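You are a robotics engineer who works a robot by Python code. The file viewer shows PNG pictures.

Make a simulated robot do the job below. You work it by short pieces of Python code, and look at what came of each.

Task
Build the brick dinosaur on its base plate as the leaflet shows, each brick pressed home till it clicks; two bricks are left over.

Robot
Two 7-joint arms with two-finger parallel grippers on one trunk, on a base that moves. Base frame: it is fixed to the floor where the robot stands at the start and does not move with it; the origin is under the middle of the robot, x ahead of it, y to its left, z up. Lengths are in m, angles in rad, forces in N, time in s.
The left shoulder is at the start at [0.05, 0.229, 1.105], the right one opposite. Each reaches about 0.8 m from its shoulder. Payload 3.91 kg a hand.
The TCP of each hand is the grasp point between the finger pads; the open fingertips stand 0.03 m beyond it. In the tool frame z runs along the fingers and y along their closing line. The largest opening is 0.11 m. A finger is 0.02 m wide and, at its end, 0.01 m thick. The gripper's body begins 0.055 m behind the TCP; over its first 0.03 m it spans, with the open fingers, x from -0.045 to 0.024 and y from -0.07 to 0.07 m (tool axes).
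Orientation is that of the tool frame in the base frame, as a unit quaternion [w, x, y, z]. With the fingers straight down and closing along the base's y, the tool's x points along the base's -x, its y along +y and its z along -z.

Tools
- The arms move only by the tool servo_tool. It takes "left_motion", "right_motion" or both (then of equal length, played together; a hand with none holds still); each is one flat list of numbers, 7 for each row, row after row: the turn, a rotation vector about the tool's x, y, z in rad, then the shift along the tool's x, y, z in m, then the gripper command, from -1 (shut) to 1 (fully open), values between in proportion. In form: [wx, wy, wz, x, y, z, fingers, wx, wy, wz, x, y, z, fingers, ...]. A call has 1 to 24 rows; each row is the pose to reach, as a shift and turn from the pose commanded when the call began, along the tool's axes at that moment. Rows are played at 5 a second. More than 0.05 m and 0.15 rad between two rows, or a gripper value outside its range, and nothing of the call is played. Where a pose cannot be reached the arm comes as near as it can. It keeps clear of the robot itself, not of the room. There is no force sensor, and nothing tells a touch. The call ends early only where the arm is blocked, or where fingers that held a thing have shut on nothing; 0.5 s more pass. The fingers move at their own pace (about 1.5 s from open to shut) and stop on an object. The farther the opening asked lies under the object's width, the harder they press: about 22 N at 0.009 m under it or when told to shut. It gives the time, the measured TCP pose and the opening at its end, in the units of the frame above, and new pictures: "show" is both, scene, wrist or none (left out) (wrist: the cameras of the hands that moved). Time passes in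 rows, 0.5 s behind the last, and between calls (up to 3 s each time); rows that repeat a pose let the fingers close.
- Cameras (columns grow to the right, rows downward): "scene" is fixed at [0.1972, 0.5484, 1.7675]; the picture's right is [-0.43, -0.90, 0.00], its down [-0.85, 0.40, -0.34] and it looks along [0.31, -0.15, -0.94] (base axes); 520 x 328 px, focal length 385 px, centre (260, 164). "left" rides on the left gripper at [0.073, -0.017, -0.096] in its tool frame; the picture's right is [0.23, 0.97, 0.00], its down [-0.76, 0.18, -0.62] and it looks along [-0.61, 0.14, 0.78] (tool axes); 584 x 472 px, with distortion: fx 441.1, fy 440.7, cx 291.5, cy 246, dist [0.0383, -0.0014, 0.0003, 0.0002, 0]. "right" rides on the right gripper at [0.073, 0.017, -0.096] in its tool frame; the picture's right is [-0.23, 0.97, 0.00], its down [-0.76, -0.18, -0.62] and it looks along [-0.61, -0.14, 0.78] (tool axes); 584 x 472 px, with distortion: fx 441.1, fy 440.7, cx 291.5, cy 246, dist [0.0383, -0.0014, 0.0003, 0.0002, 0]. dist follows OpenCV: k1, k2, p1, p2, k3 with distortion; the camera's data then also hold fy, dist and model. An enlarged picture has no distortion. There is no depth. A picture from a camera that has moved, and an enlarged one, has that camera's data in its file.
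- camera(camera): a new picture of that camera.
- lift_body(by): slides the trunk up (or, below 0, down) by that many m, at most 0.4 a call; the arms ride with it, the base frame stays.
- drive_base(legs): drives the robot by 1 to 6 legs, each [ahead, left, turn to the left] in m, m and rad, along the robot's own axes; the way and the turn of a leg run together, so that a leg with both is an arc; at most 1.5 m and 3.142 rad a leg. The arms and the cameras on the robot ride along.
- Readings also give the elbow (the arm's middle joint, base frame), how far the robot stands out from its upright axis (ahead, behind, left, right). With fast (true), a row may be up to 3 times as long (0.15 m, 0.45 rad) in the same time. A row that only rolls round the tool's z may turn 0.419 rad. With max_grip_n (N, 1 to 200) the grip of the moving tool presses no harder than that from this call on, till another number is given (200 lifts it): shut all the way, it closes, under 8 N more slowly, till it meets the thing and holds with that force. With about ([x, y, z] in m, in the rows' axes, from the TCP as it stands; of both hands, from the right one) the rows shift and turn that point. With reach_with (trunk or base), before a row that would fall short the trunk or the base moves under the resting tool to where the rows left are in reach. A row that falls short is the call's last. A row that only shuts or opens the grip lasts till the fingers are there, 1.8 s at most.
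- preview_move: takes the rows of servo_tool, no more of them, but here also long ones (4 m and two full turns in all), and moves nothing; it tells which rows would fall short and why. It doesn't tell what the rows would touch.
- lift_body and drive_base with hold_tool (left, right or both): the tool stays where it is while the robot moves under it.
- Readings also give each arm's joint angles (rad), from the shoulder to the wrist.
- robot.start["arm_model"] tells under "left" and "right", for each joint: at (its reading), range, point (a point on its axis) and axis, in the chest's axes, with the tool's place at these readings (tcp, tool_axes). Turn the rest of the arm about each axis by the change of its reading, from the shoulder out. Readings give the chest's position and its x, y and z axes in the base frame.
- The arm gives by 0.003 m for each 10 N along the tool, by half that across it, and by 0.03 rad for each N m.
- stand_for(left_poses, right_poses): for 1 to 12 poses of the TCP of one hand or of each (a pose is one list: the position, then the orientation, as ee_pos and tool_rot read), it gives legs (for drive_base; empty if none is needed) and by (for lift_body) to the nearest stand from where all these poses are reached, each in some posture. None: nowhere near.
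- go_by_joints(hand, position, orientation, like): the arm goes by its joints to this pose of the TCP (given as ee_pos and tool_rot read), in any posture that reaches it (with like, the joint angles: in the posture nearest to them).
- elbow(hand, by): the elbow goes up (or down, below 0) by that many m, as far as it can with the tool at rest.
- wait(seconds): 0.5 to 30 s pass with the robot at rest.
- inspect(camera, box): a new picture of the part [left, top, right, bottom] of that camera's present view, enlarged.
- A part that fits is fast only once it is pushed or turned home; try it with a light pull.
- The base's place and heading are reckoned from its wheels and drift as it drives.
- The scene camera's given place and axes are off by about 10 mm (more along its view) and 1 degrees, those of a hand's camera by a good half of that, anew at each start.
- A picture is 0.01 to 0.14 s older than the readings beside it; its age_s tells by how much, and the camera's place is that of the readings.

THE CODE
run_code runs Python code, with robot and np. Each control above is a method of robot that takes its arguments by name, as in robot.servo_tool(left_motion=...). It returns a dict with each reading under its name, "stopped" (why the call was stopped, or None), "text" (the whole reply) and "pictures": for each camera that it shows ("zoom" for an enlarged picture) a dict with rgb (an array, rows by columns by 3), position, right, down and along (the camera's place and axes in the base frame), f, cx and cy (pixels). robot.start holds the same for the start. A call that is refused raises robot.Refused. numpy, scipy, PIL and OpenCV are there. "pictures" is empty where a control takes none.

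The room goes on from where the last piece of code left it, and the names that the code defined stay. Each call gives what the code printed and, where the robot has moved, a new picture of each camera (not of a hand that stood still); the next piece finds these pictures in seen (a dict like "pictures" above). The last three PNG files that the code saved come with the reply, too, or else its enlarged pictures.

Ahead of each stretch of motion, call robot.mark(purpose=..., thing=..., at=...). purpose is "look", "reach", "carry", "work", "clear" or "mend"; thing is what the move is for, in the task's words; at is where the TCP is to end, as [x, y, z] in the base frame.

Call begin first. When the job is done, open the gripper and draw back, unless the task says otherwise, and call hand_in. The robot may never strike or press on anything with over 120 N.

Request:
begin()

```text
The code runs in /workdir/runs/start0.
t: 0.0
left_ee_pos: [0.3036, 0.4032, 1.0147]
left_tool_rot: [0.001, 0.0, 1.0, 0.001]
left_width: 0.1099
left_joint angles: [0.379, 1.955, -0.237, 2.159, 1.957, -1.508, 0.457]
left_elbow: [0.0259, 0.5178, 1.2159]
right_ee_pos: [0.2839, 0.0554, 1.0102]
right_tool_rot: [0.0, 0.0, 1.0, 0.0]
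right_width: 0.1097
right_joint angles: [1.59, 0.044, -1.271, 1.934, -1.443, 1.845, -1.23]
right_elbow: [0.3601, -0.2227, 1.1168]
trunk travel left (down, up): [-0.325, 0.178]
robot x, y, heading: [-0.0017, -0.0014, 0.003]
stands out: [0.418, 0.295, 0.589, 0.295]
chest position: [-0.0001, -0.0, 1.1054]
chest axes: [[1.0, 0.0, 0.0], [0.0, 1.0, 0.0], [0.0, 0.0, 1.0]]
at 0 s; pictures: scene, right, left
```

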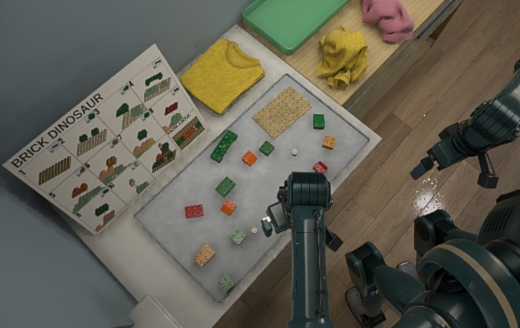

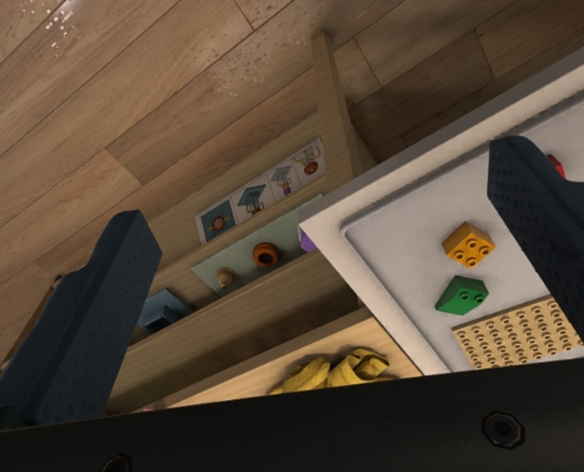

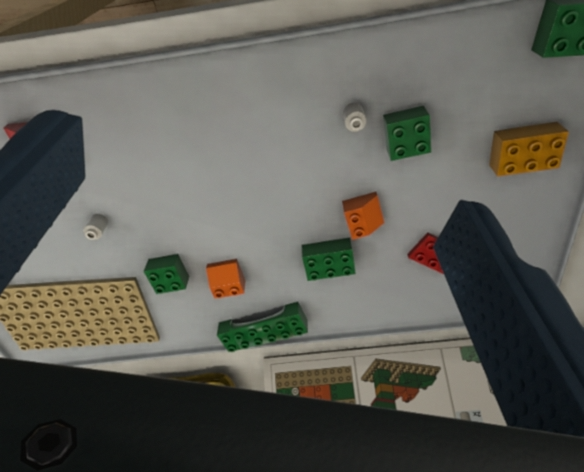

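```python
import numpy as np, cv2
from PIL import Image
print(robot.start.keys())
print(robot.start['text'])
for k,v in robot.start['pictures'].items():
    print(k,{a:b for a,b in v.items() if a!='rgb'}, v['rgb'].shape)
r=robot.inspect(camera='scene',box=[0,35,215,245])
print(r['text'])
z=r['pictures']['zoom']; print({a:b for a,b in z.items() if a!='rgb'}, z['rgb'].shape)
print(robot.start['arm_model'])
```

```text
dict_keys(['stopped', 'text', 't', 'left_ee_pos', 'left_tool_rot', 'left_width', 'left_joint angles', 'left_elbow', 'right_ee_pos', 'right_tool_rot', 'right_width', 'right_joint angles', 'right_elbow', 'trunk travel left (down, up)', 'robot x, y, heading', 'stands out', 'chest position', 'chest axes', 'pictures', 'arm_model'])
t: 0.0
left_ee_pos: [0.3036, 0.4032, 1.0147]
left_tool_rot: [0.001, 0.0, 1.0, 0.001]
left_width: 0.1099
left_joint angles: [0.379, 1.955, -0.237, 2.159, 1.957, -1.508, 0.457]
left_elbow: [0.0259, 0.5178, 1.2159]
right_ee_pos: [0.2839, 0.0554, 1.0102]
right_tool_rot: [0.0, 0.0, 1.0, 0.0]
right_width: 0.1097
right_joint angles: [1.59, 0.044, -1.271, 1.934, -1.443, 1.845, -1.23]
right_elbow: [0.3601, -0.2227, 1.1168]
trunk travel left (down, up): [-0.325, 0.178]
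robot x, y, heading: [-0.0017, -0.0014, 0.003]
stands out: [0.418, 0.295, 0.589, 0.295]
chest position: [-0.0001, -0.0, 1.1054]
chest axes: [[1.0, 0.0, 0.0], [0.0, 1.0, 0.0], [0.0, 0.0, 1.0]]
scene {'position': array([0.1972, 0.5484, 1.7675]), 'right': array([-0.4273, -0.9041,  0.    ]), 'down': array([-0.8491,  0.4013, -0.3435]), 'along': array([ 0.3106, -0.1468, -0.9392]), 'f': 384.6, 'cx': 260.0, 'cy': 164.0, 'age_s': 0.122} (328, 520, 3)
right {'position': array([0.2118, 0.0714, 1.1066]), 'right': array([2.262e-01, 9.740e-01, 6.000e-04]), 'down': array([ 0.762 , -0.1773,  0.6229]), 'along': array([ 0.6068, -0.1405, -0.7823]), 'f': 441.1, 'cx': 291.5, 'cy': 246.0, 'fy': 440.7, 'dist': array([ 0.0383, -0.0014,  0.0003,  0.0002,  0.    ]), 'model': 'radial', 'age_s': 0.124} (472, 584, 3)
left {'position': array([0.2316, 0.3857, 1.1104]), 'right': array([-2.269e-01,  9.739e-01, -3.000e-04]), 'down': array([0.7609, 0.1775, 0.6242]), 'along': array([ 0.608 ,  0.1415, -0.7813]), 'f': 441.1, 'cx': 291.5, 'cy': 246.0, 'fy': 440.7, 'dist': array([ 0.0383, -0.0014,  0.0003,  0.0002,  0.    ]), 'model': 'radial', 'age_s': 0.12} (472, 584, 3)
1.56 times; it has an f, cx and cy of its own
{'position': array([0.1972, 0.5484, 1.7675]), 'right': array([-0.4273, -0.9041,  0.    ]), 'down': array([-0.8491,  0.4013, -0.3435]), 'along': array([ 0.3106, -0.1468, -0.9392]), 'f': 600.7, 'cx': 406.1, 'cy': 201.5, 'age_s': 0.122} (328, 520, 3)
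{'left': {'at': [0.37926, 1.95459, -0.23789, 2.15862, 1.95739, -1.50849, 0.45693], 'range': [[-1.15192, 2.96706], [-0.40143, 2.56563], [-2.56563, 2.56563], [0.03491, 2.51327], [-2.86234, 2.86234], [-2.00713, 2.00713], [-3.00197, 3.00197]], 'point': [[0.05, 0.1646, 0.0], [0.05, 0.229, 0.0], [0.0371, 0.3152, 0.0324], [0.0267, 0.5182, 0.111], [0.1213, 0.4923, 0.1125], [0.3039, 0.4024, 0.0998], [0.3039, 0.4024, 0.0448]], 'axis': [[0.0, -1.0, 0.0], [0.9289, 0.0, 0.3703], [0.1387, -0.9272, -0.3479], [0.1147, 0.364, -0.9243], [-0.8955, 0.4407, 0.0624], [-0.4416, -0.8972, -0.0003], [0.0, -0.0003, 1.0]], 'slides': [False, False, False, False, False, False, False], 'tcp': [0.3039, 0.4025, -0.0902], 'tool_axes': [[-1.0, 0.0004, 0.0], [0.0004, 1.0, 0.0003], [0.0, 0.0003, -1.0]]}, 'right': {'at': [1.5893, 0.04346, -1.27077, 1.93348, -1.44321, 1.84464, -1.23116], 'range': [[-1.15192, 2.96706], [-0.40143, 2.56563], [-2.56563, 2.56563], [0.03491, 2.51327], [-2.86234, 2.86234], [-2.00713, 2.00713], [-3.00197, 3.00197]], 'point': [[0.05, -0.1646, 0.0], [0.05, -0.229, 0.0], [0.1429, -0.233, 0.0017], [0.3604, -0.2234, 0.0117], [0.3485, -0.1303, 0.0401], [0.2831, 0.0549, 0.0952], [0.2831, 0.0549, 0.0402]], 'axis': [[0.0, -1.0, 0.0], [0.0185, 0.0, -0.9998], [0.9989, -0.0434, 0.0185], [-0.0305, -0.2953, 0.9549], [-0.3207, 0.9078, 0.2705], [-0.9429, -0.3331, 0.0001], [-0.0001, 0.0, -1.0]], 'slides': [False, False, False, False, False, False, False], 'tcp': [0.2831, 0.0549, -0.0948], 'tool_axes': [[-1.0, 0.0, 0.0001], [0.0, 1.0, 0.0], [-0.0001, 0.0, -1.0]]}}
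at 0 s; pictures: 002_zoom.png
```

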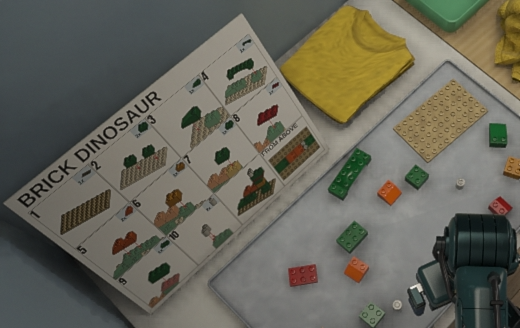

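```python
def mosaic(cam, box, s=6, W=None,H=None):
    p0=robot.camera(camera=cam)['pictures'][cam]
    H0,W0=p0['rgb'].shape[:2]
    l,t,r,b=box
    f=p0['f']*s; cx=(p0['cx']-l)*s; cy=(p0['cy']-t)*s
    out=np.zeros((int((b-t)*s),int((r-l)*s),3),np.float32); wt=np.zeros(out.shape[:2],np.float32)
    tw,th=W0/s,H0/s
    nx=int(np.ceil((r-l-tw)/(tw*0.9)))+1 if r-l>tw else 1
    ny=int(np.ceil((b-t-th)/(th*0.9)))+1 if b-t>th else 1
    for x in np.linspace(l,max(l,r-tw),nx):
        for y in np.linspace(t,max(t,b-th),ny):
            x0=min(x,W0-tw); y0=min(y,H0-th)
            z=robot.inspect(camera=cam,box=[float(x0),float(y0),float(x0+tw),float(y0+th)])['pictures']['zoom']
            k=f/z['f']
            M=np.array([[k,0,cx-k*z['cx']],[0,k,cy-k*z['cy']]])
            im=cv2.warpAffine(z['rgb'].astype(np.float32),M,(out.shape[1],out.shape[0]),flags=cv2.INTER_LINEAR,borderMode=cv2.BORDER_REPLICATE)
            w=np.ones(z['rgb'].shape[:2],np.float32); w[0]=w[-1]=0;w[:,0]=w[:,-1]=0
            w=np.minimum(cv2.distanceTransform(w.astype(np.uint8),cv2.DIST_L2,3),20)+1e-3
            w=cv2.warpAffine(w,M,(out.shape[1],out.shape[0]))
            out+=im*w[...,None]; wt+=w
    out=(out/np.maximum(wt,1e-6)[...,None]).clip(0,255).astype(np.uint8)
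    d={k:z[k] for k in ('position','right','down','along')}
    d.update(f=f,cx=cx,cy=cy,rgb=out)
    return d
import time
t0=time.time()
S0=mosaic('scene',[0,30,400,328])
print(time.time()-t0,S0['rgb'].shape)
Image.fromarray(S0['rgb']).save('scene0.png')
src=(np.array([[2,165],[156,43],[206,128],[95,235]],np.float32)-[0,30])*6
dst=np.array([[0,0],[1800,0],[1800,1270],[0,1270]],np.float32)
Hm=cv2.getPerspectiveTransform(src.astype(np.float32),dst)
leaf=cv2.warpPerspective(S0['rgb'],Hm,(1800,1270),flags=cv2.INTER_CUBIC)
Image.fromarray(leaf).save('leaf.png')
```

```text
42.50923418998718 (1788, 2400, 3)
at 0 s; pictures: leaf.png
```

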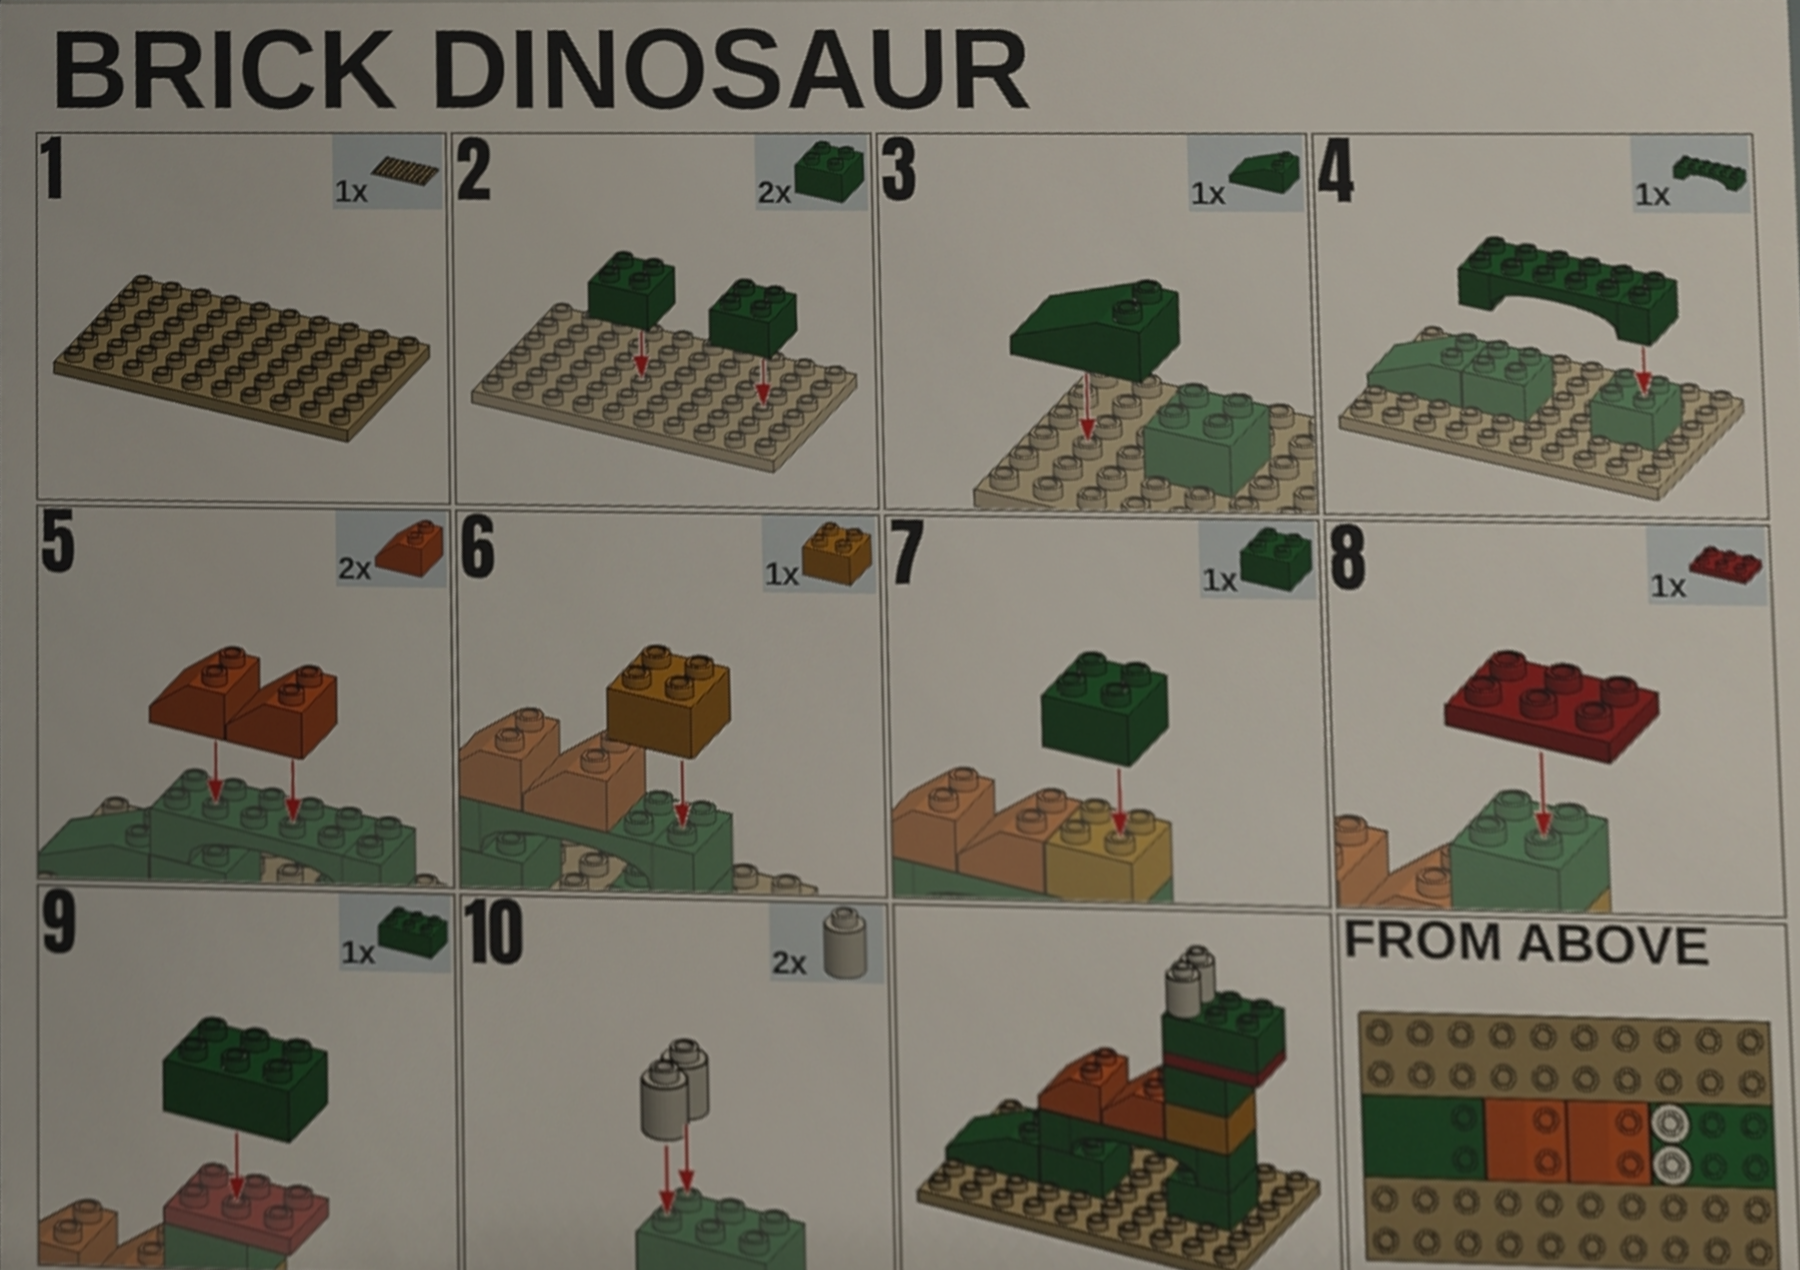

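View /workdir/runs/start0/scene0.png

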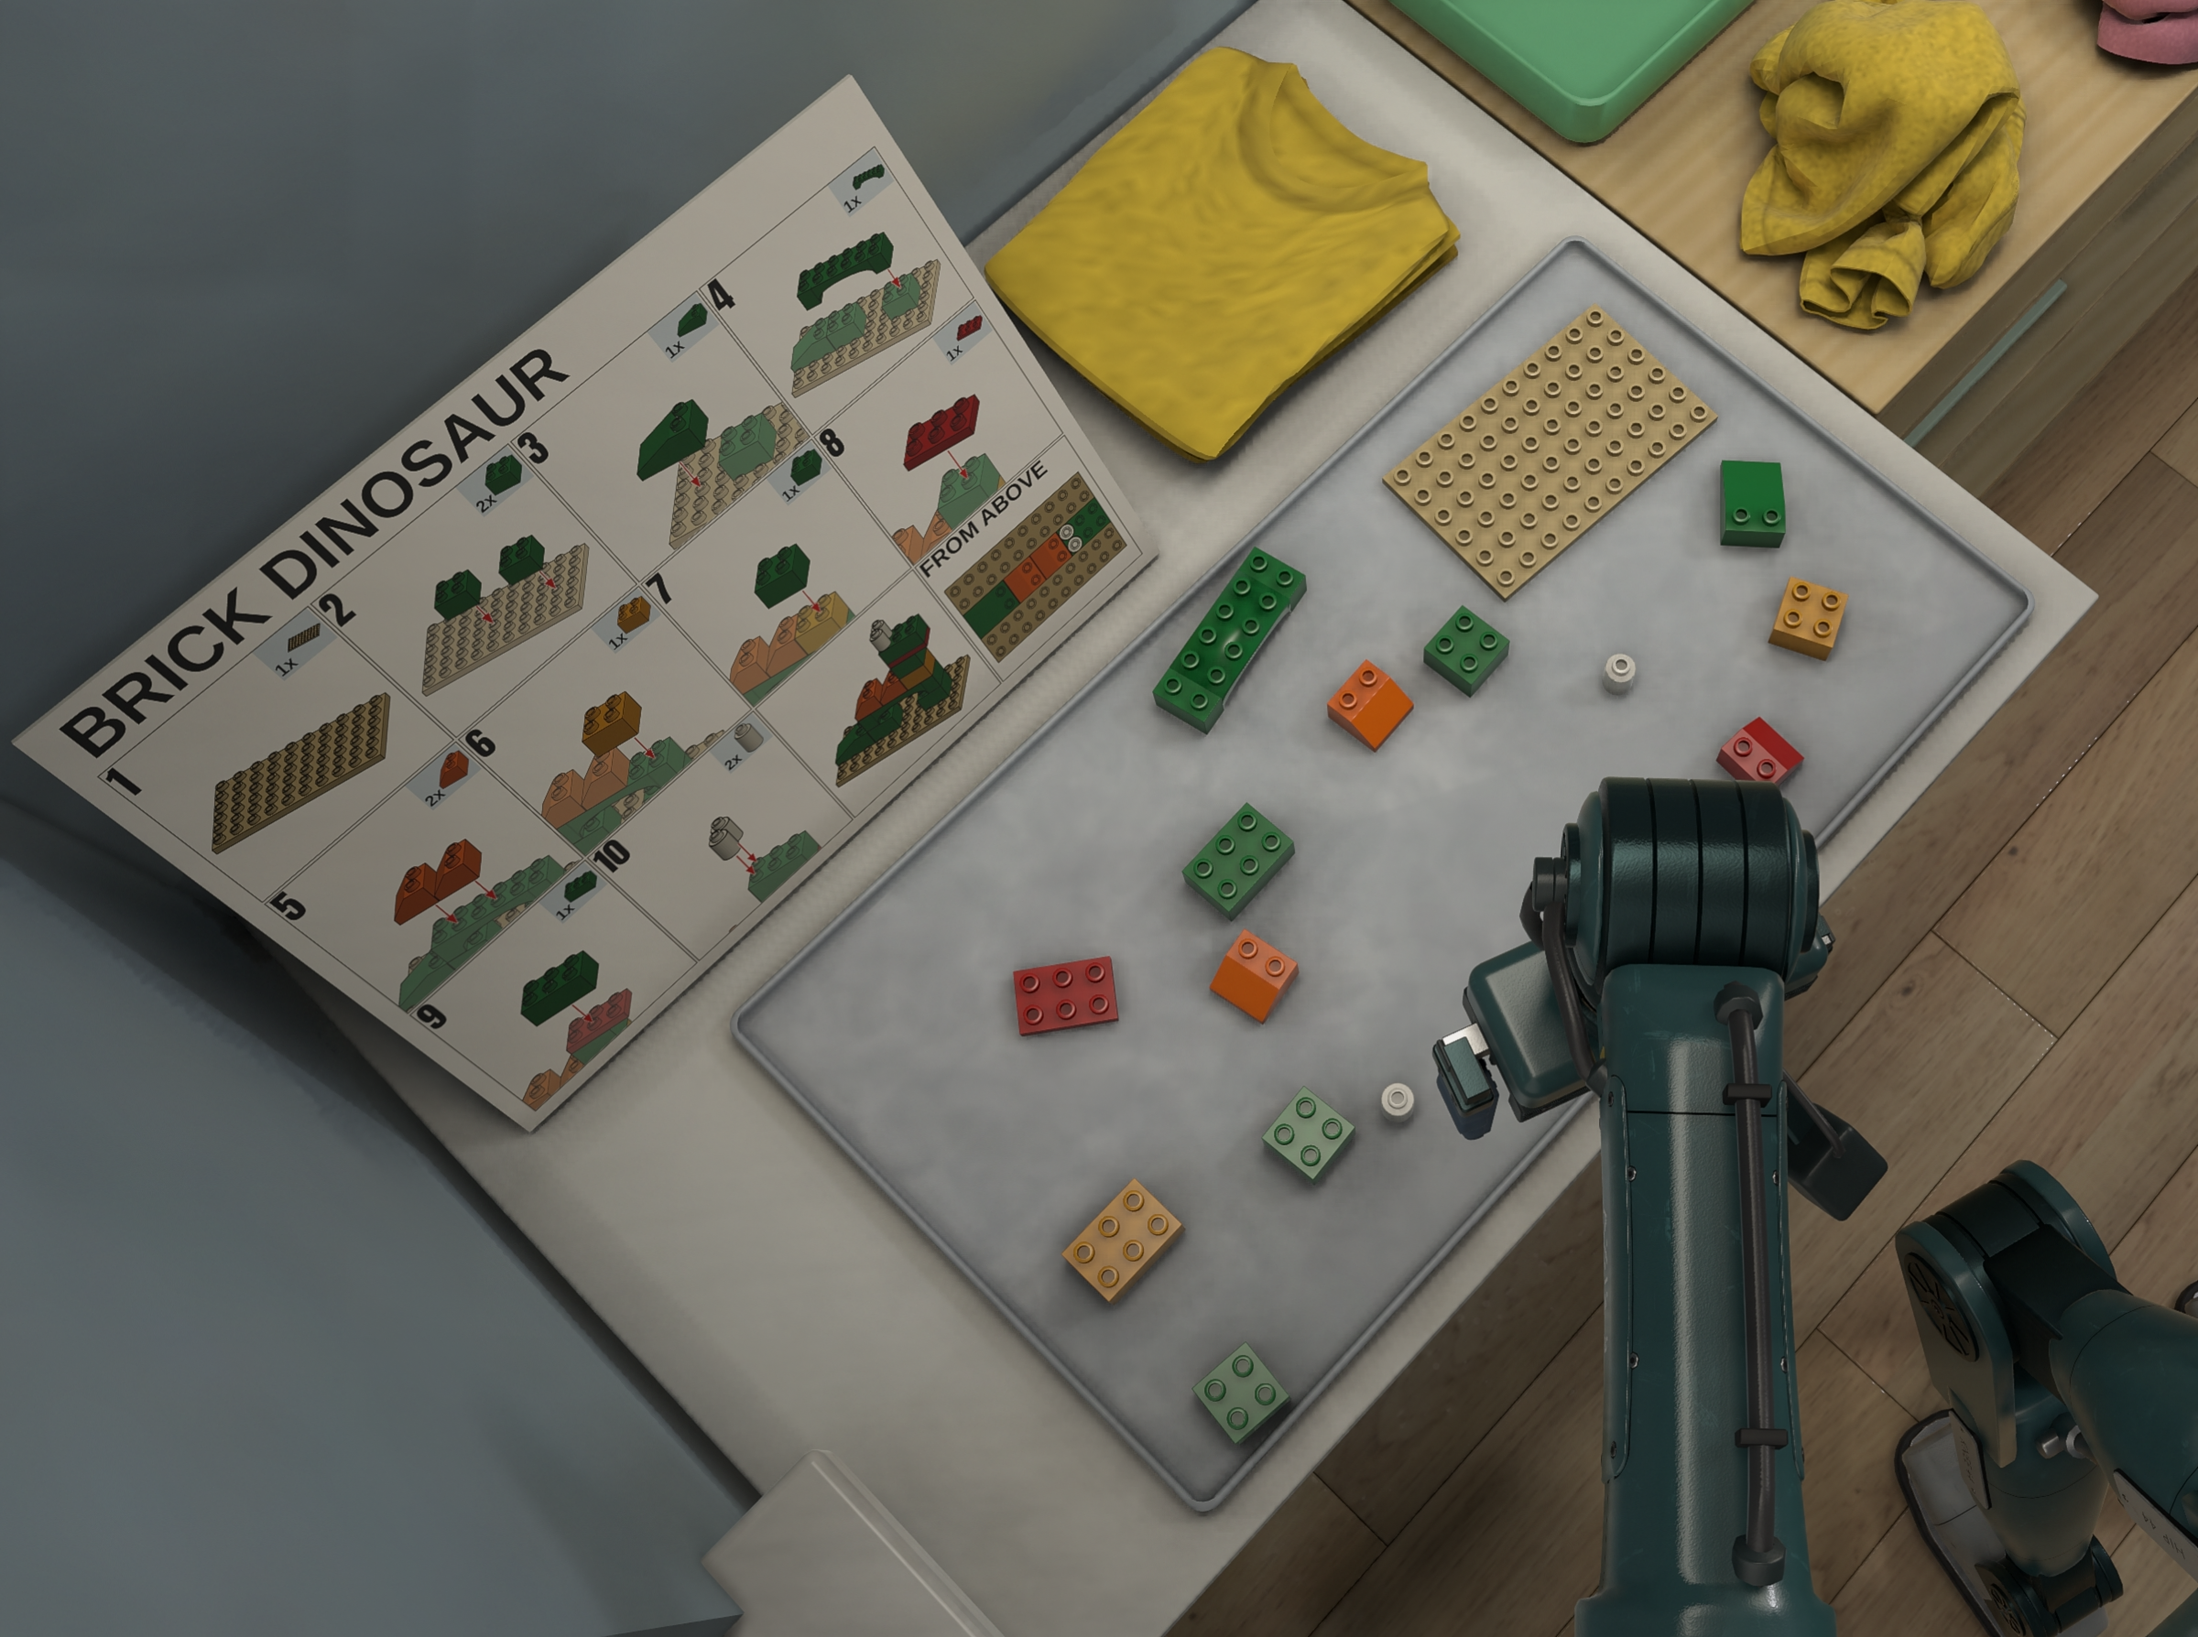

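```python
import datetime; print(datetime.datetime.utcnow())
Image.fromarray(S0['rgb'][250:1700,950:2200]).save('tray.png')
L0=mosaic('left',[0,0,584,420],s=3)
R0=mosaic('right',[292,100,584,400],s=4)
Image.fromarray(L0['rgb']).save('L0.png')
Image.fromarray(R0['rgb']).save('R0.png')
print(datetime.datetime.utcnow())
```

```text
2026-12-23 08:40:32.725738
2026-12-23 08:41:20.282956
at 0 s; pictures: tray.png, L0.png, R0.png
```

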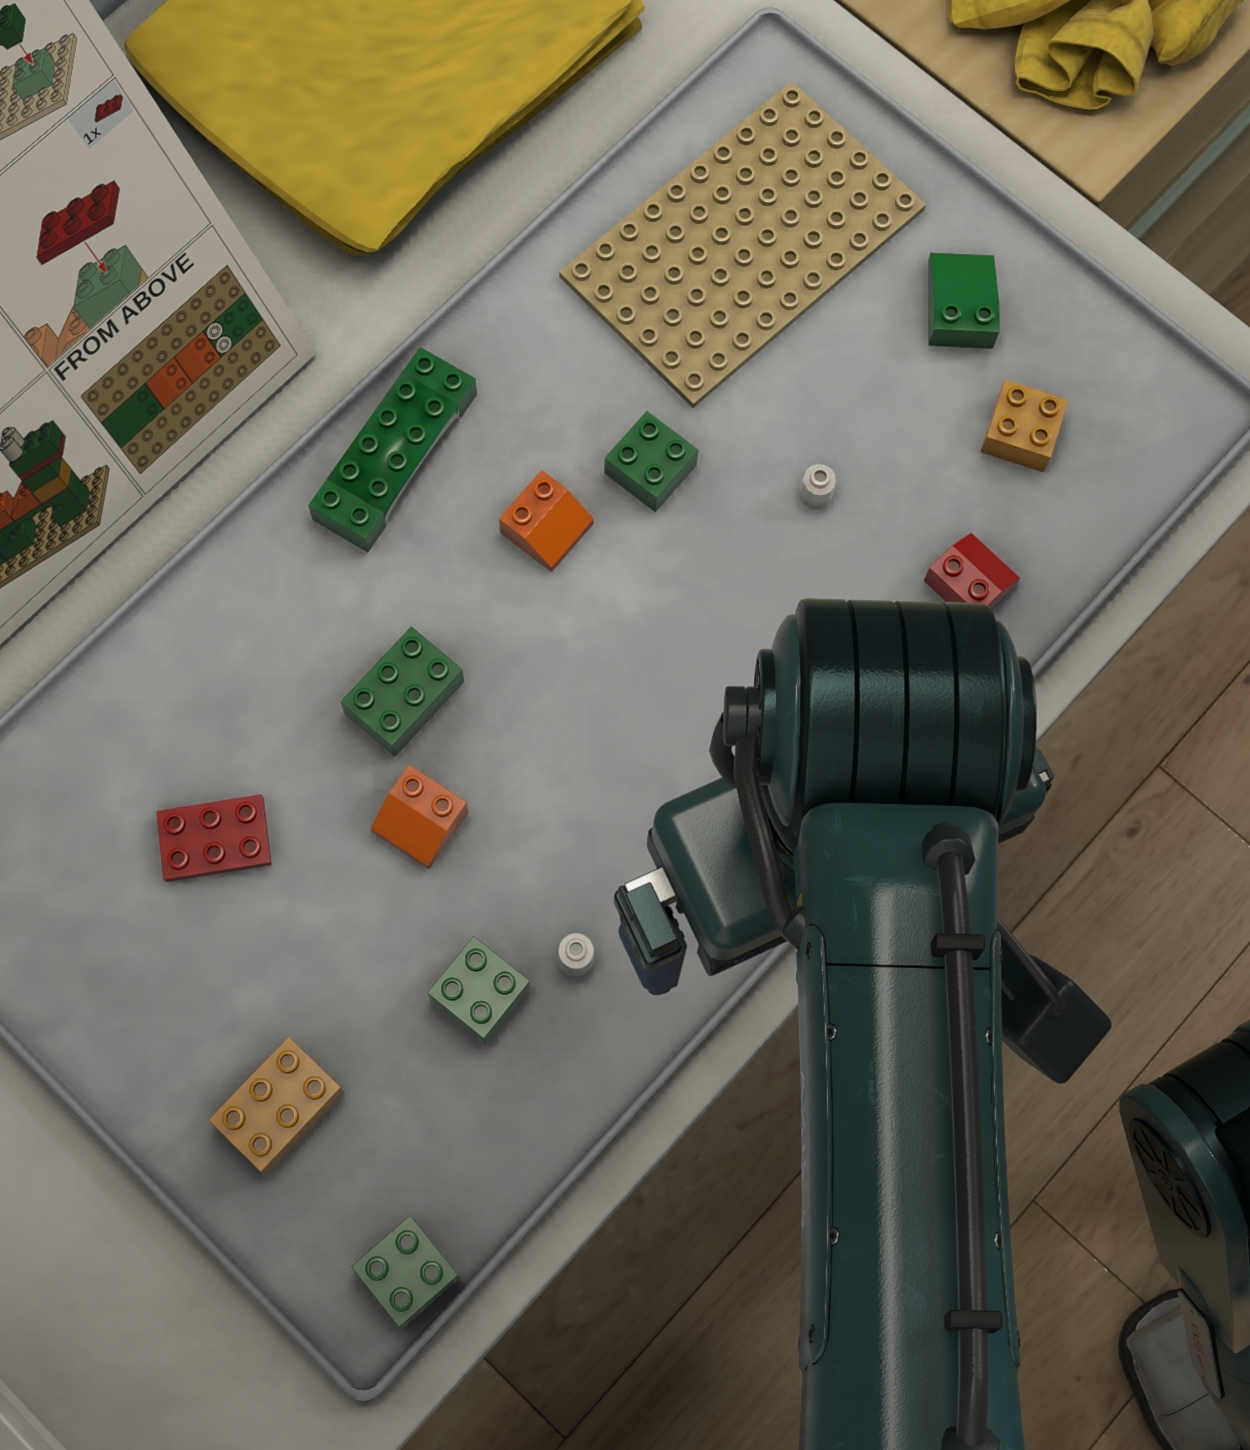

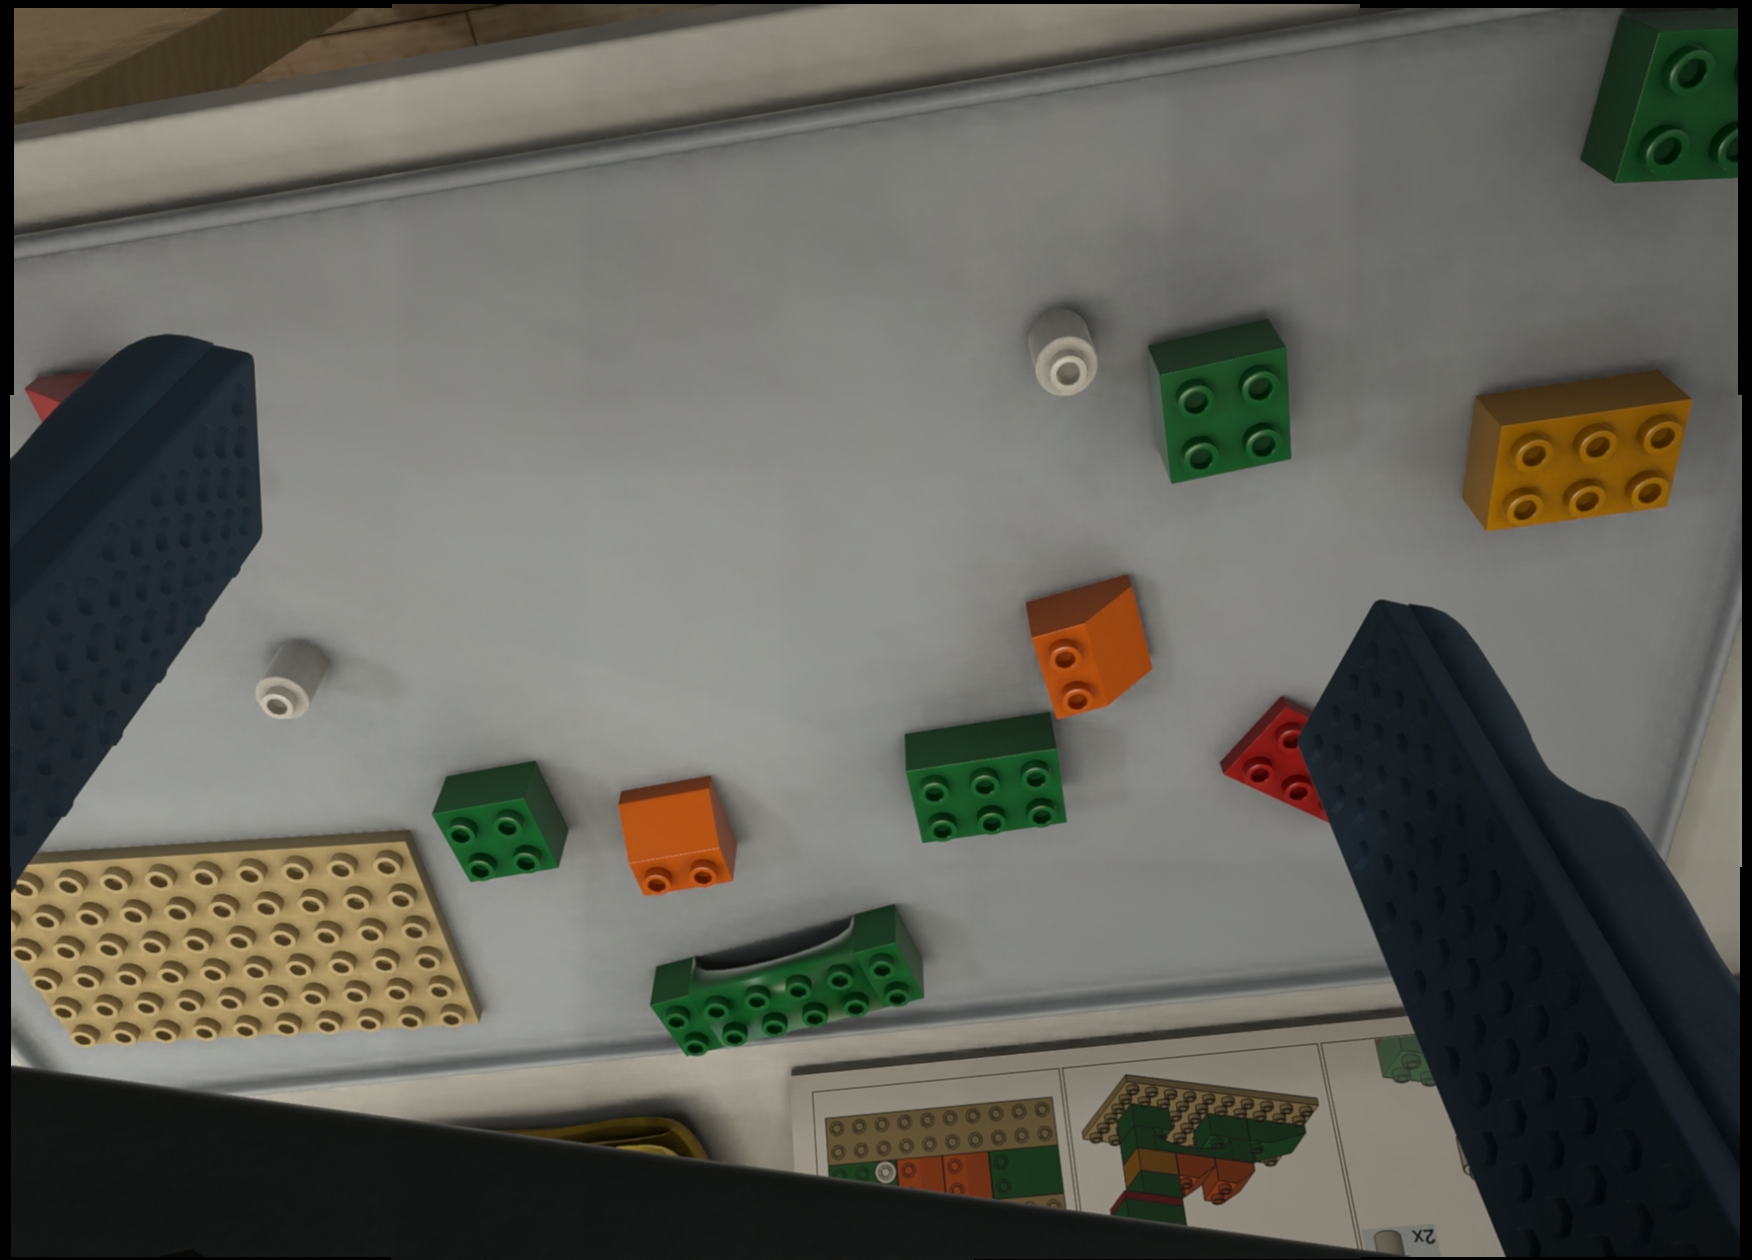

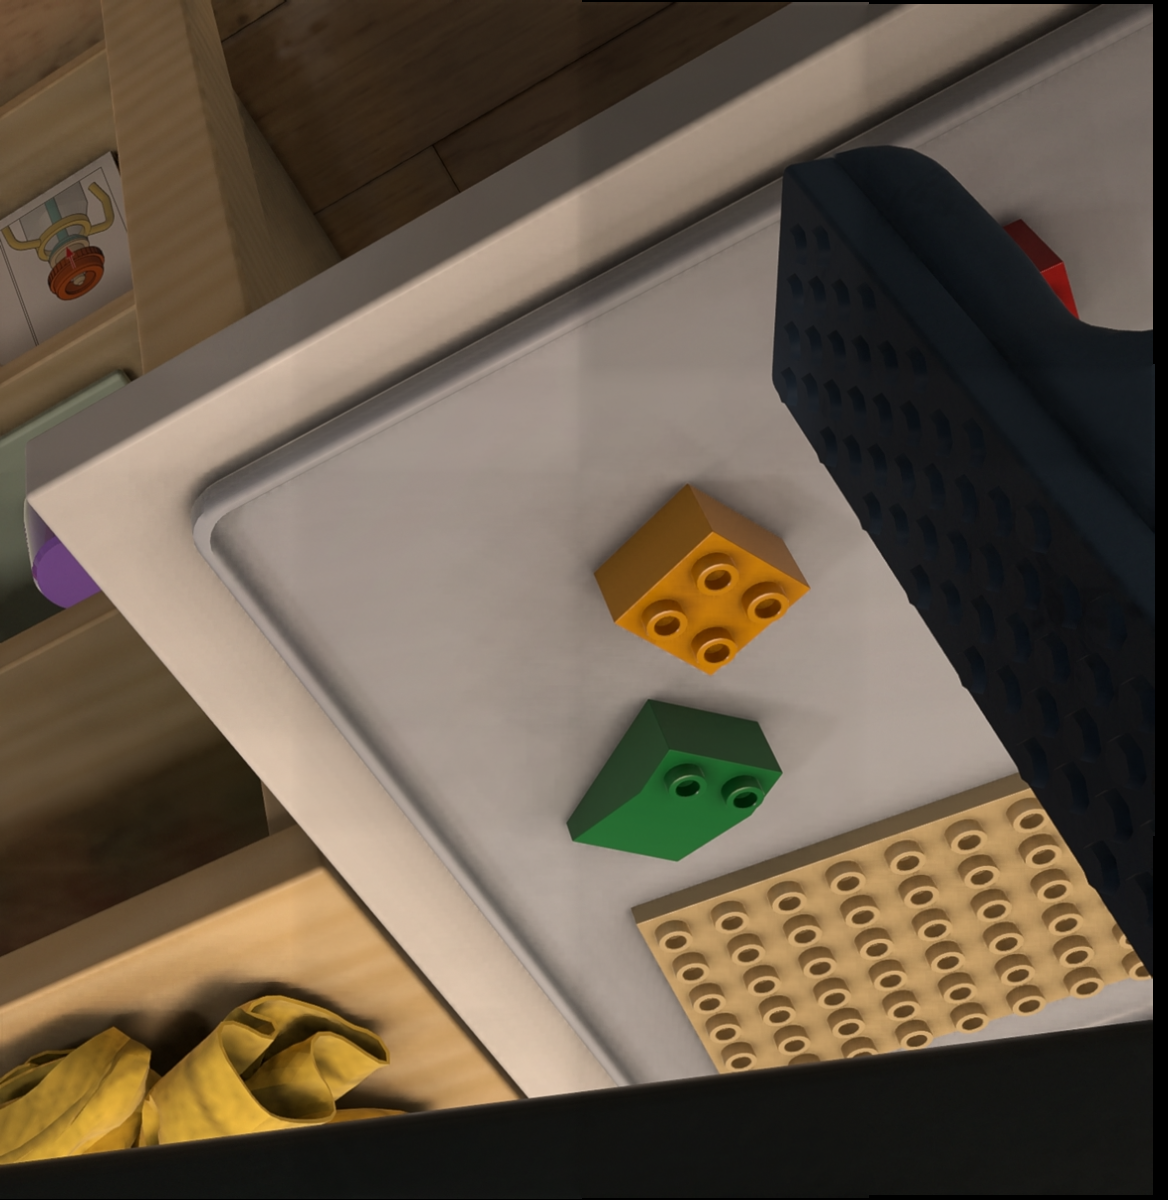

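```python
src=(np.array([[12,749],[858,75],[1168,562],[535,1142]],np.float32))*2400/2218
dst=np.array([[0,0],[2400,0],[2400,1760],[0,1760]],np.float32)
Hm=cv2.getPerspectiveTransform(src.astype(np.float32),dst)
leaf=cv2.warpPerspective(S0['rgb'],Hm,(2400,1760),flags=cv2.INTER_CUBIC)
leaf=(255*(leaf/170.).clip(0,1)**0.75).astype(np.uint8)
Image.fromarray(leaf[170:700,600:2400]).save('a.png')
Image.fromarray(cv2.resize(leaf[1180:1760,1180:2400],None,fx=1.5,fy=1.5,interpolation=cv2.INTER_CUBIC)).save('b.png')
```

```text
at 0 s; pictures: a.png, b.png
```

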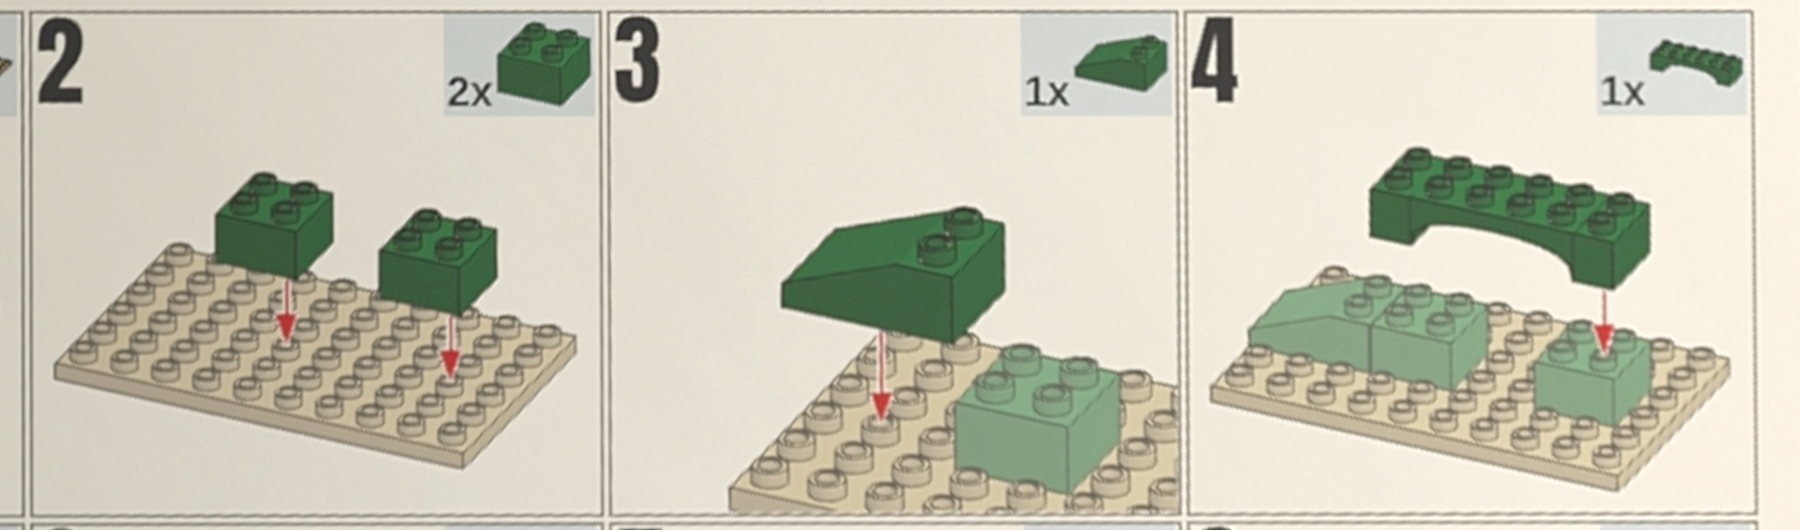

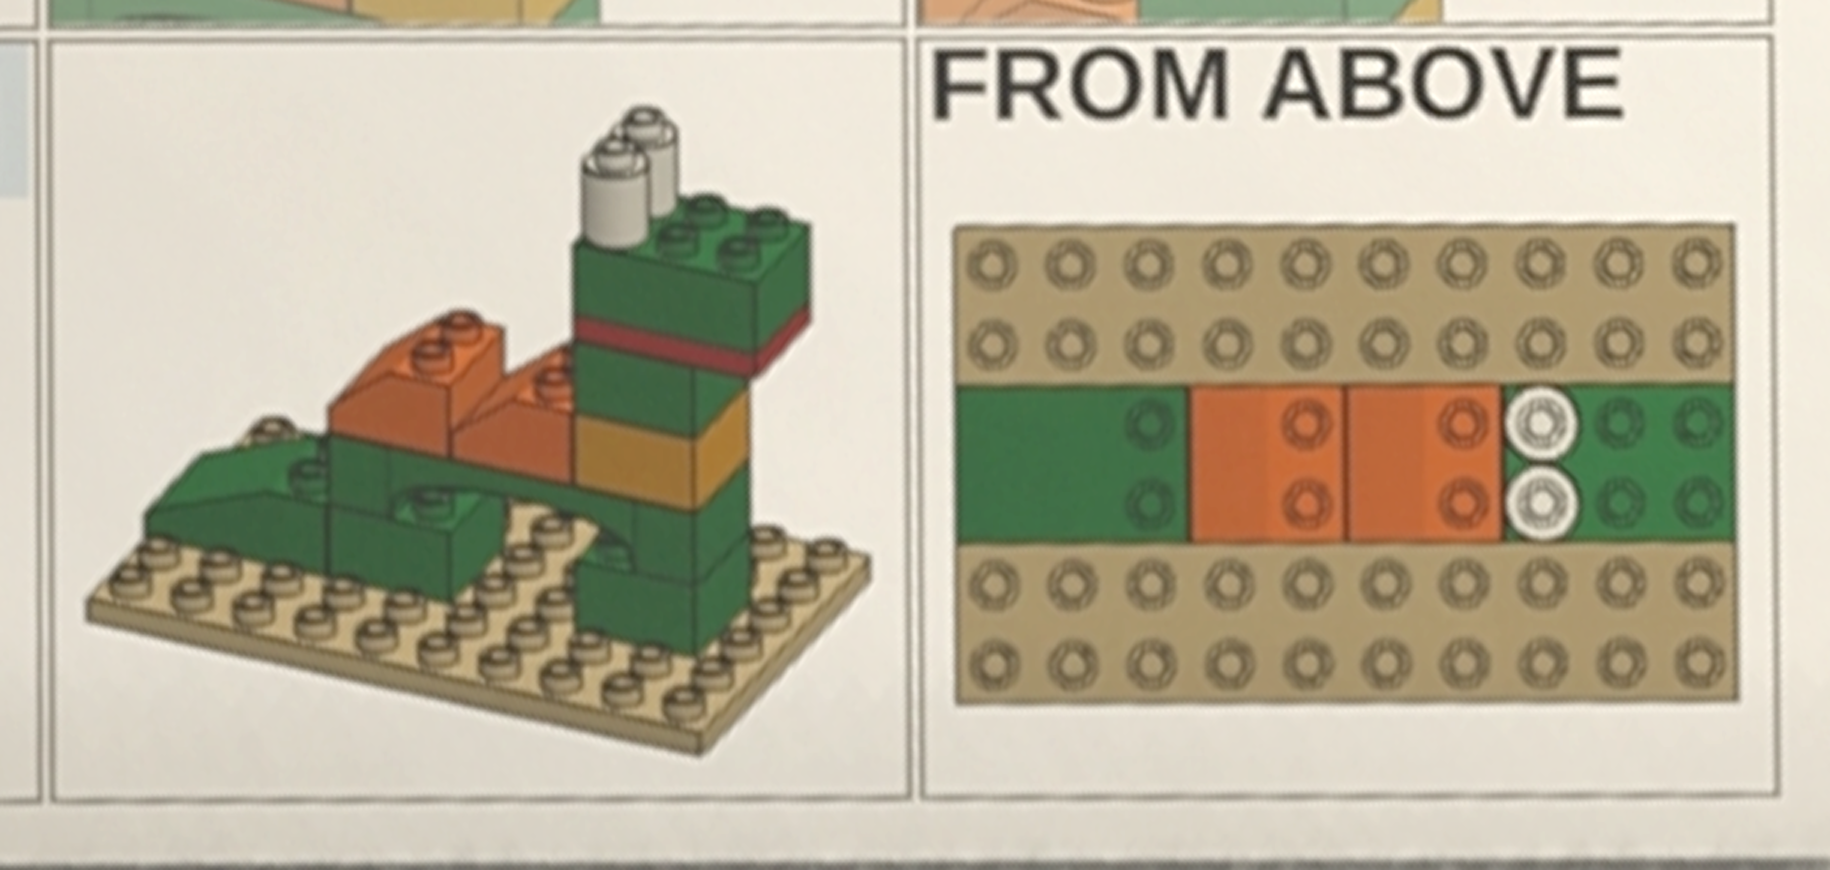

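```python
from scipy.spatial.transform import Rotation as Rot, Slerp
from scipy.optimize import least_squares
from scipy import ndimage as ndi
np.set_printoptions(precision=4,suppress=True,linewidth=160)
def orth(M):
    U,_,V=np.linalg.svd(M); return U@V
def camRT(p): return orth(np.array([p['right'],p['down'],p['along']]).T), np.array(p['position'],float)
def q2R(q): return Rot.from_quat([q[1],q[2],q[3],q[0]]).as_matrix()
def R2q(R):
    q=Rot.from_matrix(R).as_quat(); return [q[3],q[0],q[1],q[2]]
def rv(v): return Rot.from_rotvec(v).as_matrix()
def Rz(a): return rv([0,0,a])
def proj(p,X,RT=None):
    R,t=RT if RT is not None else camRT(p)
    c=(np.asarray(X)-t)@R
    return np.stack([p['f']*c[...,0]/c[...,2]+p['cx'],p['f']*c[...,1]/c[...,2]+p['cy']],-1)
def ray(p,uv,RT=None):
    R,t=RT if RT is not None else camRT(p)
    d=R@np.array([(uv[0]-p['cx'])/p['f'],(uv[1]-p['cy'])/p['f'],1]); return t,d/np.linalg.norm(d)
def onz(p,uv,z,RT=None):
    t,d=ray(p,uv,RT); return t+d*(z-t[2])/d[2]
def tri(rs):
    A=sum(np.eye(3)-np.outer(d,d) for t,d in rs); b=sum((np.eye(3)-np.outer(d,d))@t for t,d in rs); return np.linalg.solve(A,b)
# object local frame: u along length (towards right for most), v across (far)
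sc={'plate':{(9,5):(792,96),(9,0):(905,202),(0,0):(694,380),(0,5):(581,270)},
'G1':{(1,1):(649,429),(1,0):(676,450),(0,0):(654,474),(0,1):(627,454)},
'O1':{(1,0):(544,489),(1,1):(522,513)},
'arch':{(5,1):(424,364),(0,1):(330,498),(5,0):(453,380),(0,0):(359,515)},
'G23':{(2,1):(412,647),(0,1):(364,698),(2,0):(438,669),(0,0):(390,720)},
'O2':{(1,1):(412,785),(1,0):(442,805)},
'RP':{(0,1):(175,824),(1,1):(210,818),(2,1):(246,812),(0,0):(179,858),(2,0):(250,846)},
'G2':{(1,1):(476,959),(1,0):(504,983),(0,0):(481,1012),(0,1):(452,988)},
'W1':{(0,0):(820,475)},'W2':{(0,0):(576,948)},
'Y23':{(2,1):(288,1061),(0,1):(233,1118),(2,0):(314,1087),(0,0):(260,1144)},
'G3':{(1,1):(407,1241),(1,0):(431,1272),(0,0):(401,1299),(0,1):(377,1268)},
'Y22':{(1,1):(1017,395),(1,0):(1050,405),(0,0):(1040,435),(0,1):(1007,425)},
'tail':{(2,0):(951,312),(2,1):(984,314)},
'RS':{(1,0):(953,566),(1,1):(979,588)}}
lf={'plate':{(0,0):(388,863),(0,5):(451,1017),(9,5):(84,1037),(8,0):(24,887)},
'G1':{(1,0):(460,833),(0,0):(507,825),(0,1):(525,862),(1,1):(479,869)},
'O1':{(1,0):(657,883),(1,1):(703,875)},
'arch':{(5,0):(677,1019),(0,0):(882,968),(5,1):(695,1047),(0,1):(897,997)},
'G23':{(2,0):(934,792),(0,0):(1035,777),(2,1):(942,829),(0,1):(1042,815)},
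'O2':{(1,0):(1065,657),(1,1):(1077,698)},
'RP':{(2,1):(1259,772),(2,0):(1291,738),(1,1):(1298,792)},
'G2':{(1,0):(1195,399),(0,0):(1260,385),(0,1):(1263,443),(1,1):(1200,456)},
'W1':{(0,0):(277,704)},'W2':{(0,0):(1068,373)},
'Y23':{(2,0):(1533,453),(0,0):(1661,436),(2,1):(1524,509),(0,1):(1649,492)},
'G3':{(1,0):(1691,70),(1,1):(1666,150)}}
rt={'plate':{(9,0):(675,941),(3,0):(1030,819),(9,4):(740,1060)},
'Y22':{(0,0):(717,576),(1,0):(666,622),(1,1):(716,651),(0,1):(768,605)},
'tail':{(2,0):(744,797),(2,1):(687,785)}}
for o in sc:
    for k in sc[o]: sc[o][k]=(sc[o][k][0]+950,sc[o][k][1]+250)
for o in sc:
    for k in sc[o]:
        for nm,dd,P in (('L',lf,L0),('R',rt,R0)):
            if o in dd and k in dd[o]: print(o,k,nm,tri([ray(S0,sc[o][k]),ray(P,dd[o][k])]))
```

```text
plate (9, 5) L [0.6961 0.1982 0.786 ]
plate (9, 0) R [0.637  0.1772 0.77  ]
plate (0, 0) L [0.5895 0.3053 0.77  ]
plate (0, 5) L [0.6645 0.3302 0.7733]
G1 (1, 1) L [0.5731 0.3382 0.7804]
G1 (1, 0) L [0.558  0.3313 0.7801]
G1 (0, 0) L [0.5534 0.3455 0.7768]
G1 (0, 1) L [0.5673 0.3528 0.7786]
O1 (1, 0) L [0.571  0.3964 0.7738]
O1 (1, 1) L [0.5658 0.411  0.7712]
arch (5, 1) L [0.6504 0.4221 0.7802]
arch (0, 1) L [0.6102 0.4909 0.7742]
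arch (5, 0) L [0.6376 0.4129 0.7785]
arch (0, 0) L [0.5973 0.482  0.7725]
G23 (2, 1) L [0.5308 0.4865 0.7643]
G23 (0, 1) L [0.5176 0.5176 0.7636]
G23 (2, 0) L [0.5169 0.48   0.7617]
G23 (0, 0) L [0.5041 0.511  0.7603]
O2 (1, 1) L [0.473  0.5152 0.7545]
O2 (1, 0) L [0.4594 0.5067 0.7523]
RP (1, 1) L [0.4974 0.6048 0.7527]
RP (2, 1) L [0.4939 0.5892 0.7499]
RP (2, 0) L [0.4784 0.594  0.7486]
G2 (1, 1) L [0.3885 0.5239 0.7424]
G2 (1, 0) L [0.3739 0.5171 0.7373]
G2 (0, 0) L [0.3648 0.5321 0.7417]
G2 (0, 1) L [0.3799 0.5392 0.7452]
W1 (0, 0) L [0.5133 0.2771 0.7861]
W2 (0, 0) L [0.377  0.4803 0.7285]
Y23 (2, 1) L [0.3771 0.6162 0.7613]
Y23 (0, 1) L [0.3634 0.6464 0.7648]
Y23 (2, 0) L [0.3618 0.6106 0.7588]
Y23 (0, 0) L [0.348  0.6402 0.7636]
G3 (1, 1) L [0.2828 0.5993 0.7597]
G3 (1, 0) L [0.2661 0.5948 0.7597]
Y22 (1, 1) R [0.5199 0.1824 0.778 ]
Y22 (1, 0) R [0.509  0.1707 0.777 ]
Y22 (0, 0) R [0.4978 0.1824 0.7764]
Y22 (0, 1) R [0.5086 0.1942 0.7774]
tail (2, 0) R [0.5705 0.1902 0.7803]
tail (2, 1) R [0.5632 0.1761 0.7797]
at 0 s; pictures: none, as the robot has not moved
```

```python
dims={'plate':(10,6),'G1':(2,2),'G2':(2,2),'G3':(2,2),'Y22':(2,2),'O1':(2,2),'O2':(2,2),'RS':(2,2),'tail':(3,2),'arch':(6,2),'G23':(3,2),'Y23':(3,2),'RP':(3,2),'W1':(1,1),'W2':(1,1)}
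names=list(dims)
def init_pose(o,z=0.77,P=0.016):
    ks=list(sc[o]); X=np.array([onz(S0,sc[o][k],z)[:2] for k in ks]); U=(np.array(ks)-(np.array(dims[o])-1)/2)*P
    if len(ks)==1: return [X[0,0],X[0,1],0]
    a=(X-X.mean(0))@[1,1j]; b=(U-U.mean(0))@[1,1j]; th=np.angle((a*b.conj()).sum())
    c=X.mean(0)-Rz(th)[:2,:2]@U.mean(0); return [c[0],c[1],th]
def ba0(fixP):
    x0=np.r_[np.zeros(18),0.016,0.77,0.0128,np.ravel([init_pose(o) for o in names])]
    def res(x):
        r=[]; P,zt,dh=x[18:21]; ps=x[21:].reshape(-1,3)
        for i,(p,dd,sp,sr) in enumerate(((S0,sc,.008,.012),(L0,lf,.004,.007),(R0,rt,.004,.007))):
            R,t=camRT(p); R=R@rv(x[6*i:6*i+3]); t=t+x[6*i+3:6*i+6]
            r+=list(x[6*i:6*i+3]/sr)+list(x[6*i+3:6*i+6]/sp)
            for o in dd:
                c=ps[names.index(o)]
                for k,uv in dd[o].items():
                    X=np.r_[c[:2],zt-(dh if o in('plate','RP') else 0)]+Rz(c[2])@np.r_[(np.array(k)-(np.array(dims[o])-1)/2)*P,0]
                    r+=list((proj(p,X,(R,t))-uv)/0.7)
        r+=[ps[names.index('W1')][2],ps[names.index('W2')][2]]
        if fixP: r.append((P-0.016)/1e-6)
        return np.array(r)
    s=least_squares(res,x0,x_scale='jac'); C=np.sqrt(np.diag(np.linalg.inv(s.jac.T@s.jac)))
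    print('cost',2*s.cost,len(s.fun)); print(s.x[:18].reshape(3,6)); print(s.x[18:21]*1000,C[18:21]*1000)
    return s,C
s,C=ba0(False)
s,C=ba0(True)
for o,c,e in zip(names,s.x[21:].reshape(-1,3),C[21:].reshape(-1,3)): print(o,c[:2],np.degrees(c[2]).round(1),e)
ba_first=s.x.copy()
```

```text
cost 94.12335211856764 202
[[ 0.0007  0.0132 -0.0061 -0.0057 -0.0094  0.0019]
 [ 0.0045  0.0033  0.0004  0.0062  0.0018 -0.003 ]
 [ 0.0059 -0.0023 -0.0038 -0.0048  0.0006  0.0026]]
[ 15.5581 800.9597  12.498 ] [0.159  4.7293 0.2895]
cost 101.82950360102929 203
[[ 0.0023  0.0114 -0.0061 -0.0082 -0.003   0.0176]
 [ 0.004   0.0036  0.0001  0.007   0.0048 -0.0052]
 [ 0.0054 -0.0041 -0.004  -0.0049 -0.0041  0.0008]]
[ 16.     790.38    12.8951] [0.001  2.8065 0.2599]
plate [0.6426 0.245 ] -72.3 [0.0028 0.0033 0.0046]
G1 [0.5532 0.3384] -65.1 [0.0028 0.0031 0.0101]
G2 [0.3602 0.5131] -63.8 [0.0029 0.0029 0.0082]
G3 [0.2666 0.5886] -74.7 [0.0031 0.0029 0.0099]
Y22 [0.4951 0.1694] -44.7 [0.0028 0.003  0.0083]
O1 [0.5466 0.3958] 25.8 [0.0028 0.0031 0.0204]
O2 [0.4422 0.5063] -58.7 [0.003  0.003  0.0157]
RS [0.4391 0.2271] 111.6 [0.0028 0.0029 0.0306]
tail [0.5683 0.1627] 151.6 [0.0028 0.0032 0.0167]
arch [0.6101 0.4459] -56.5 [0.0029 0.0032 0.0054]
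G23 [0.4987 0.4895] -65.8 [0.0029 0.003  0.0074]
Y23 [0.3521 0.6113] -67.9 [0.0031 0.0029 0.0064]
RP [0.4734 0.5926] -105.3 [0.0031 0.003  0.0081]
W1 [0.5091 0.2726] 0.0 [0.0028 0.003  1.    ]
W2 [0.3572 0.4687] 0.0 [0.0029 0.0028 1.    ]
at 0 s; pictures: none, as the robot has not moved
```

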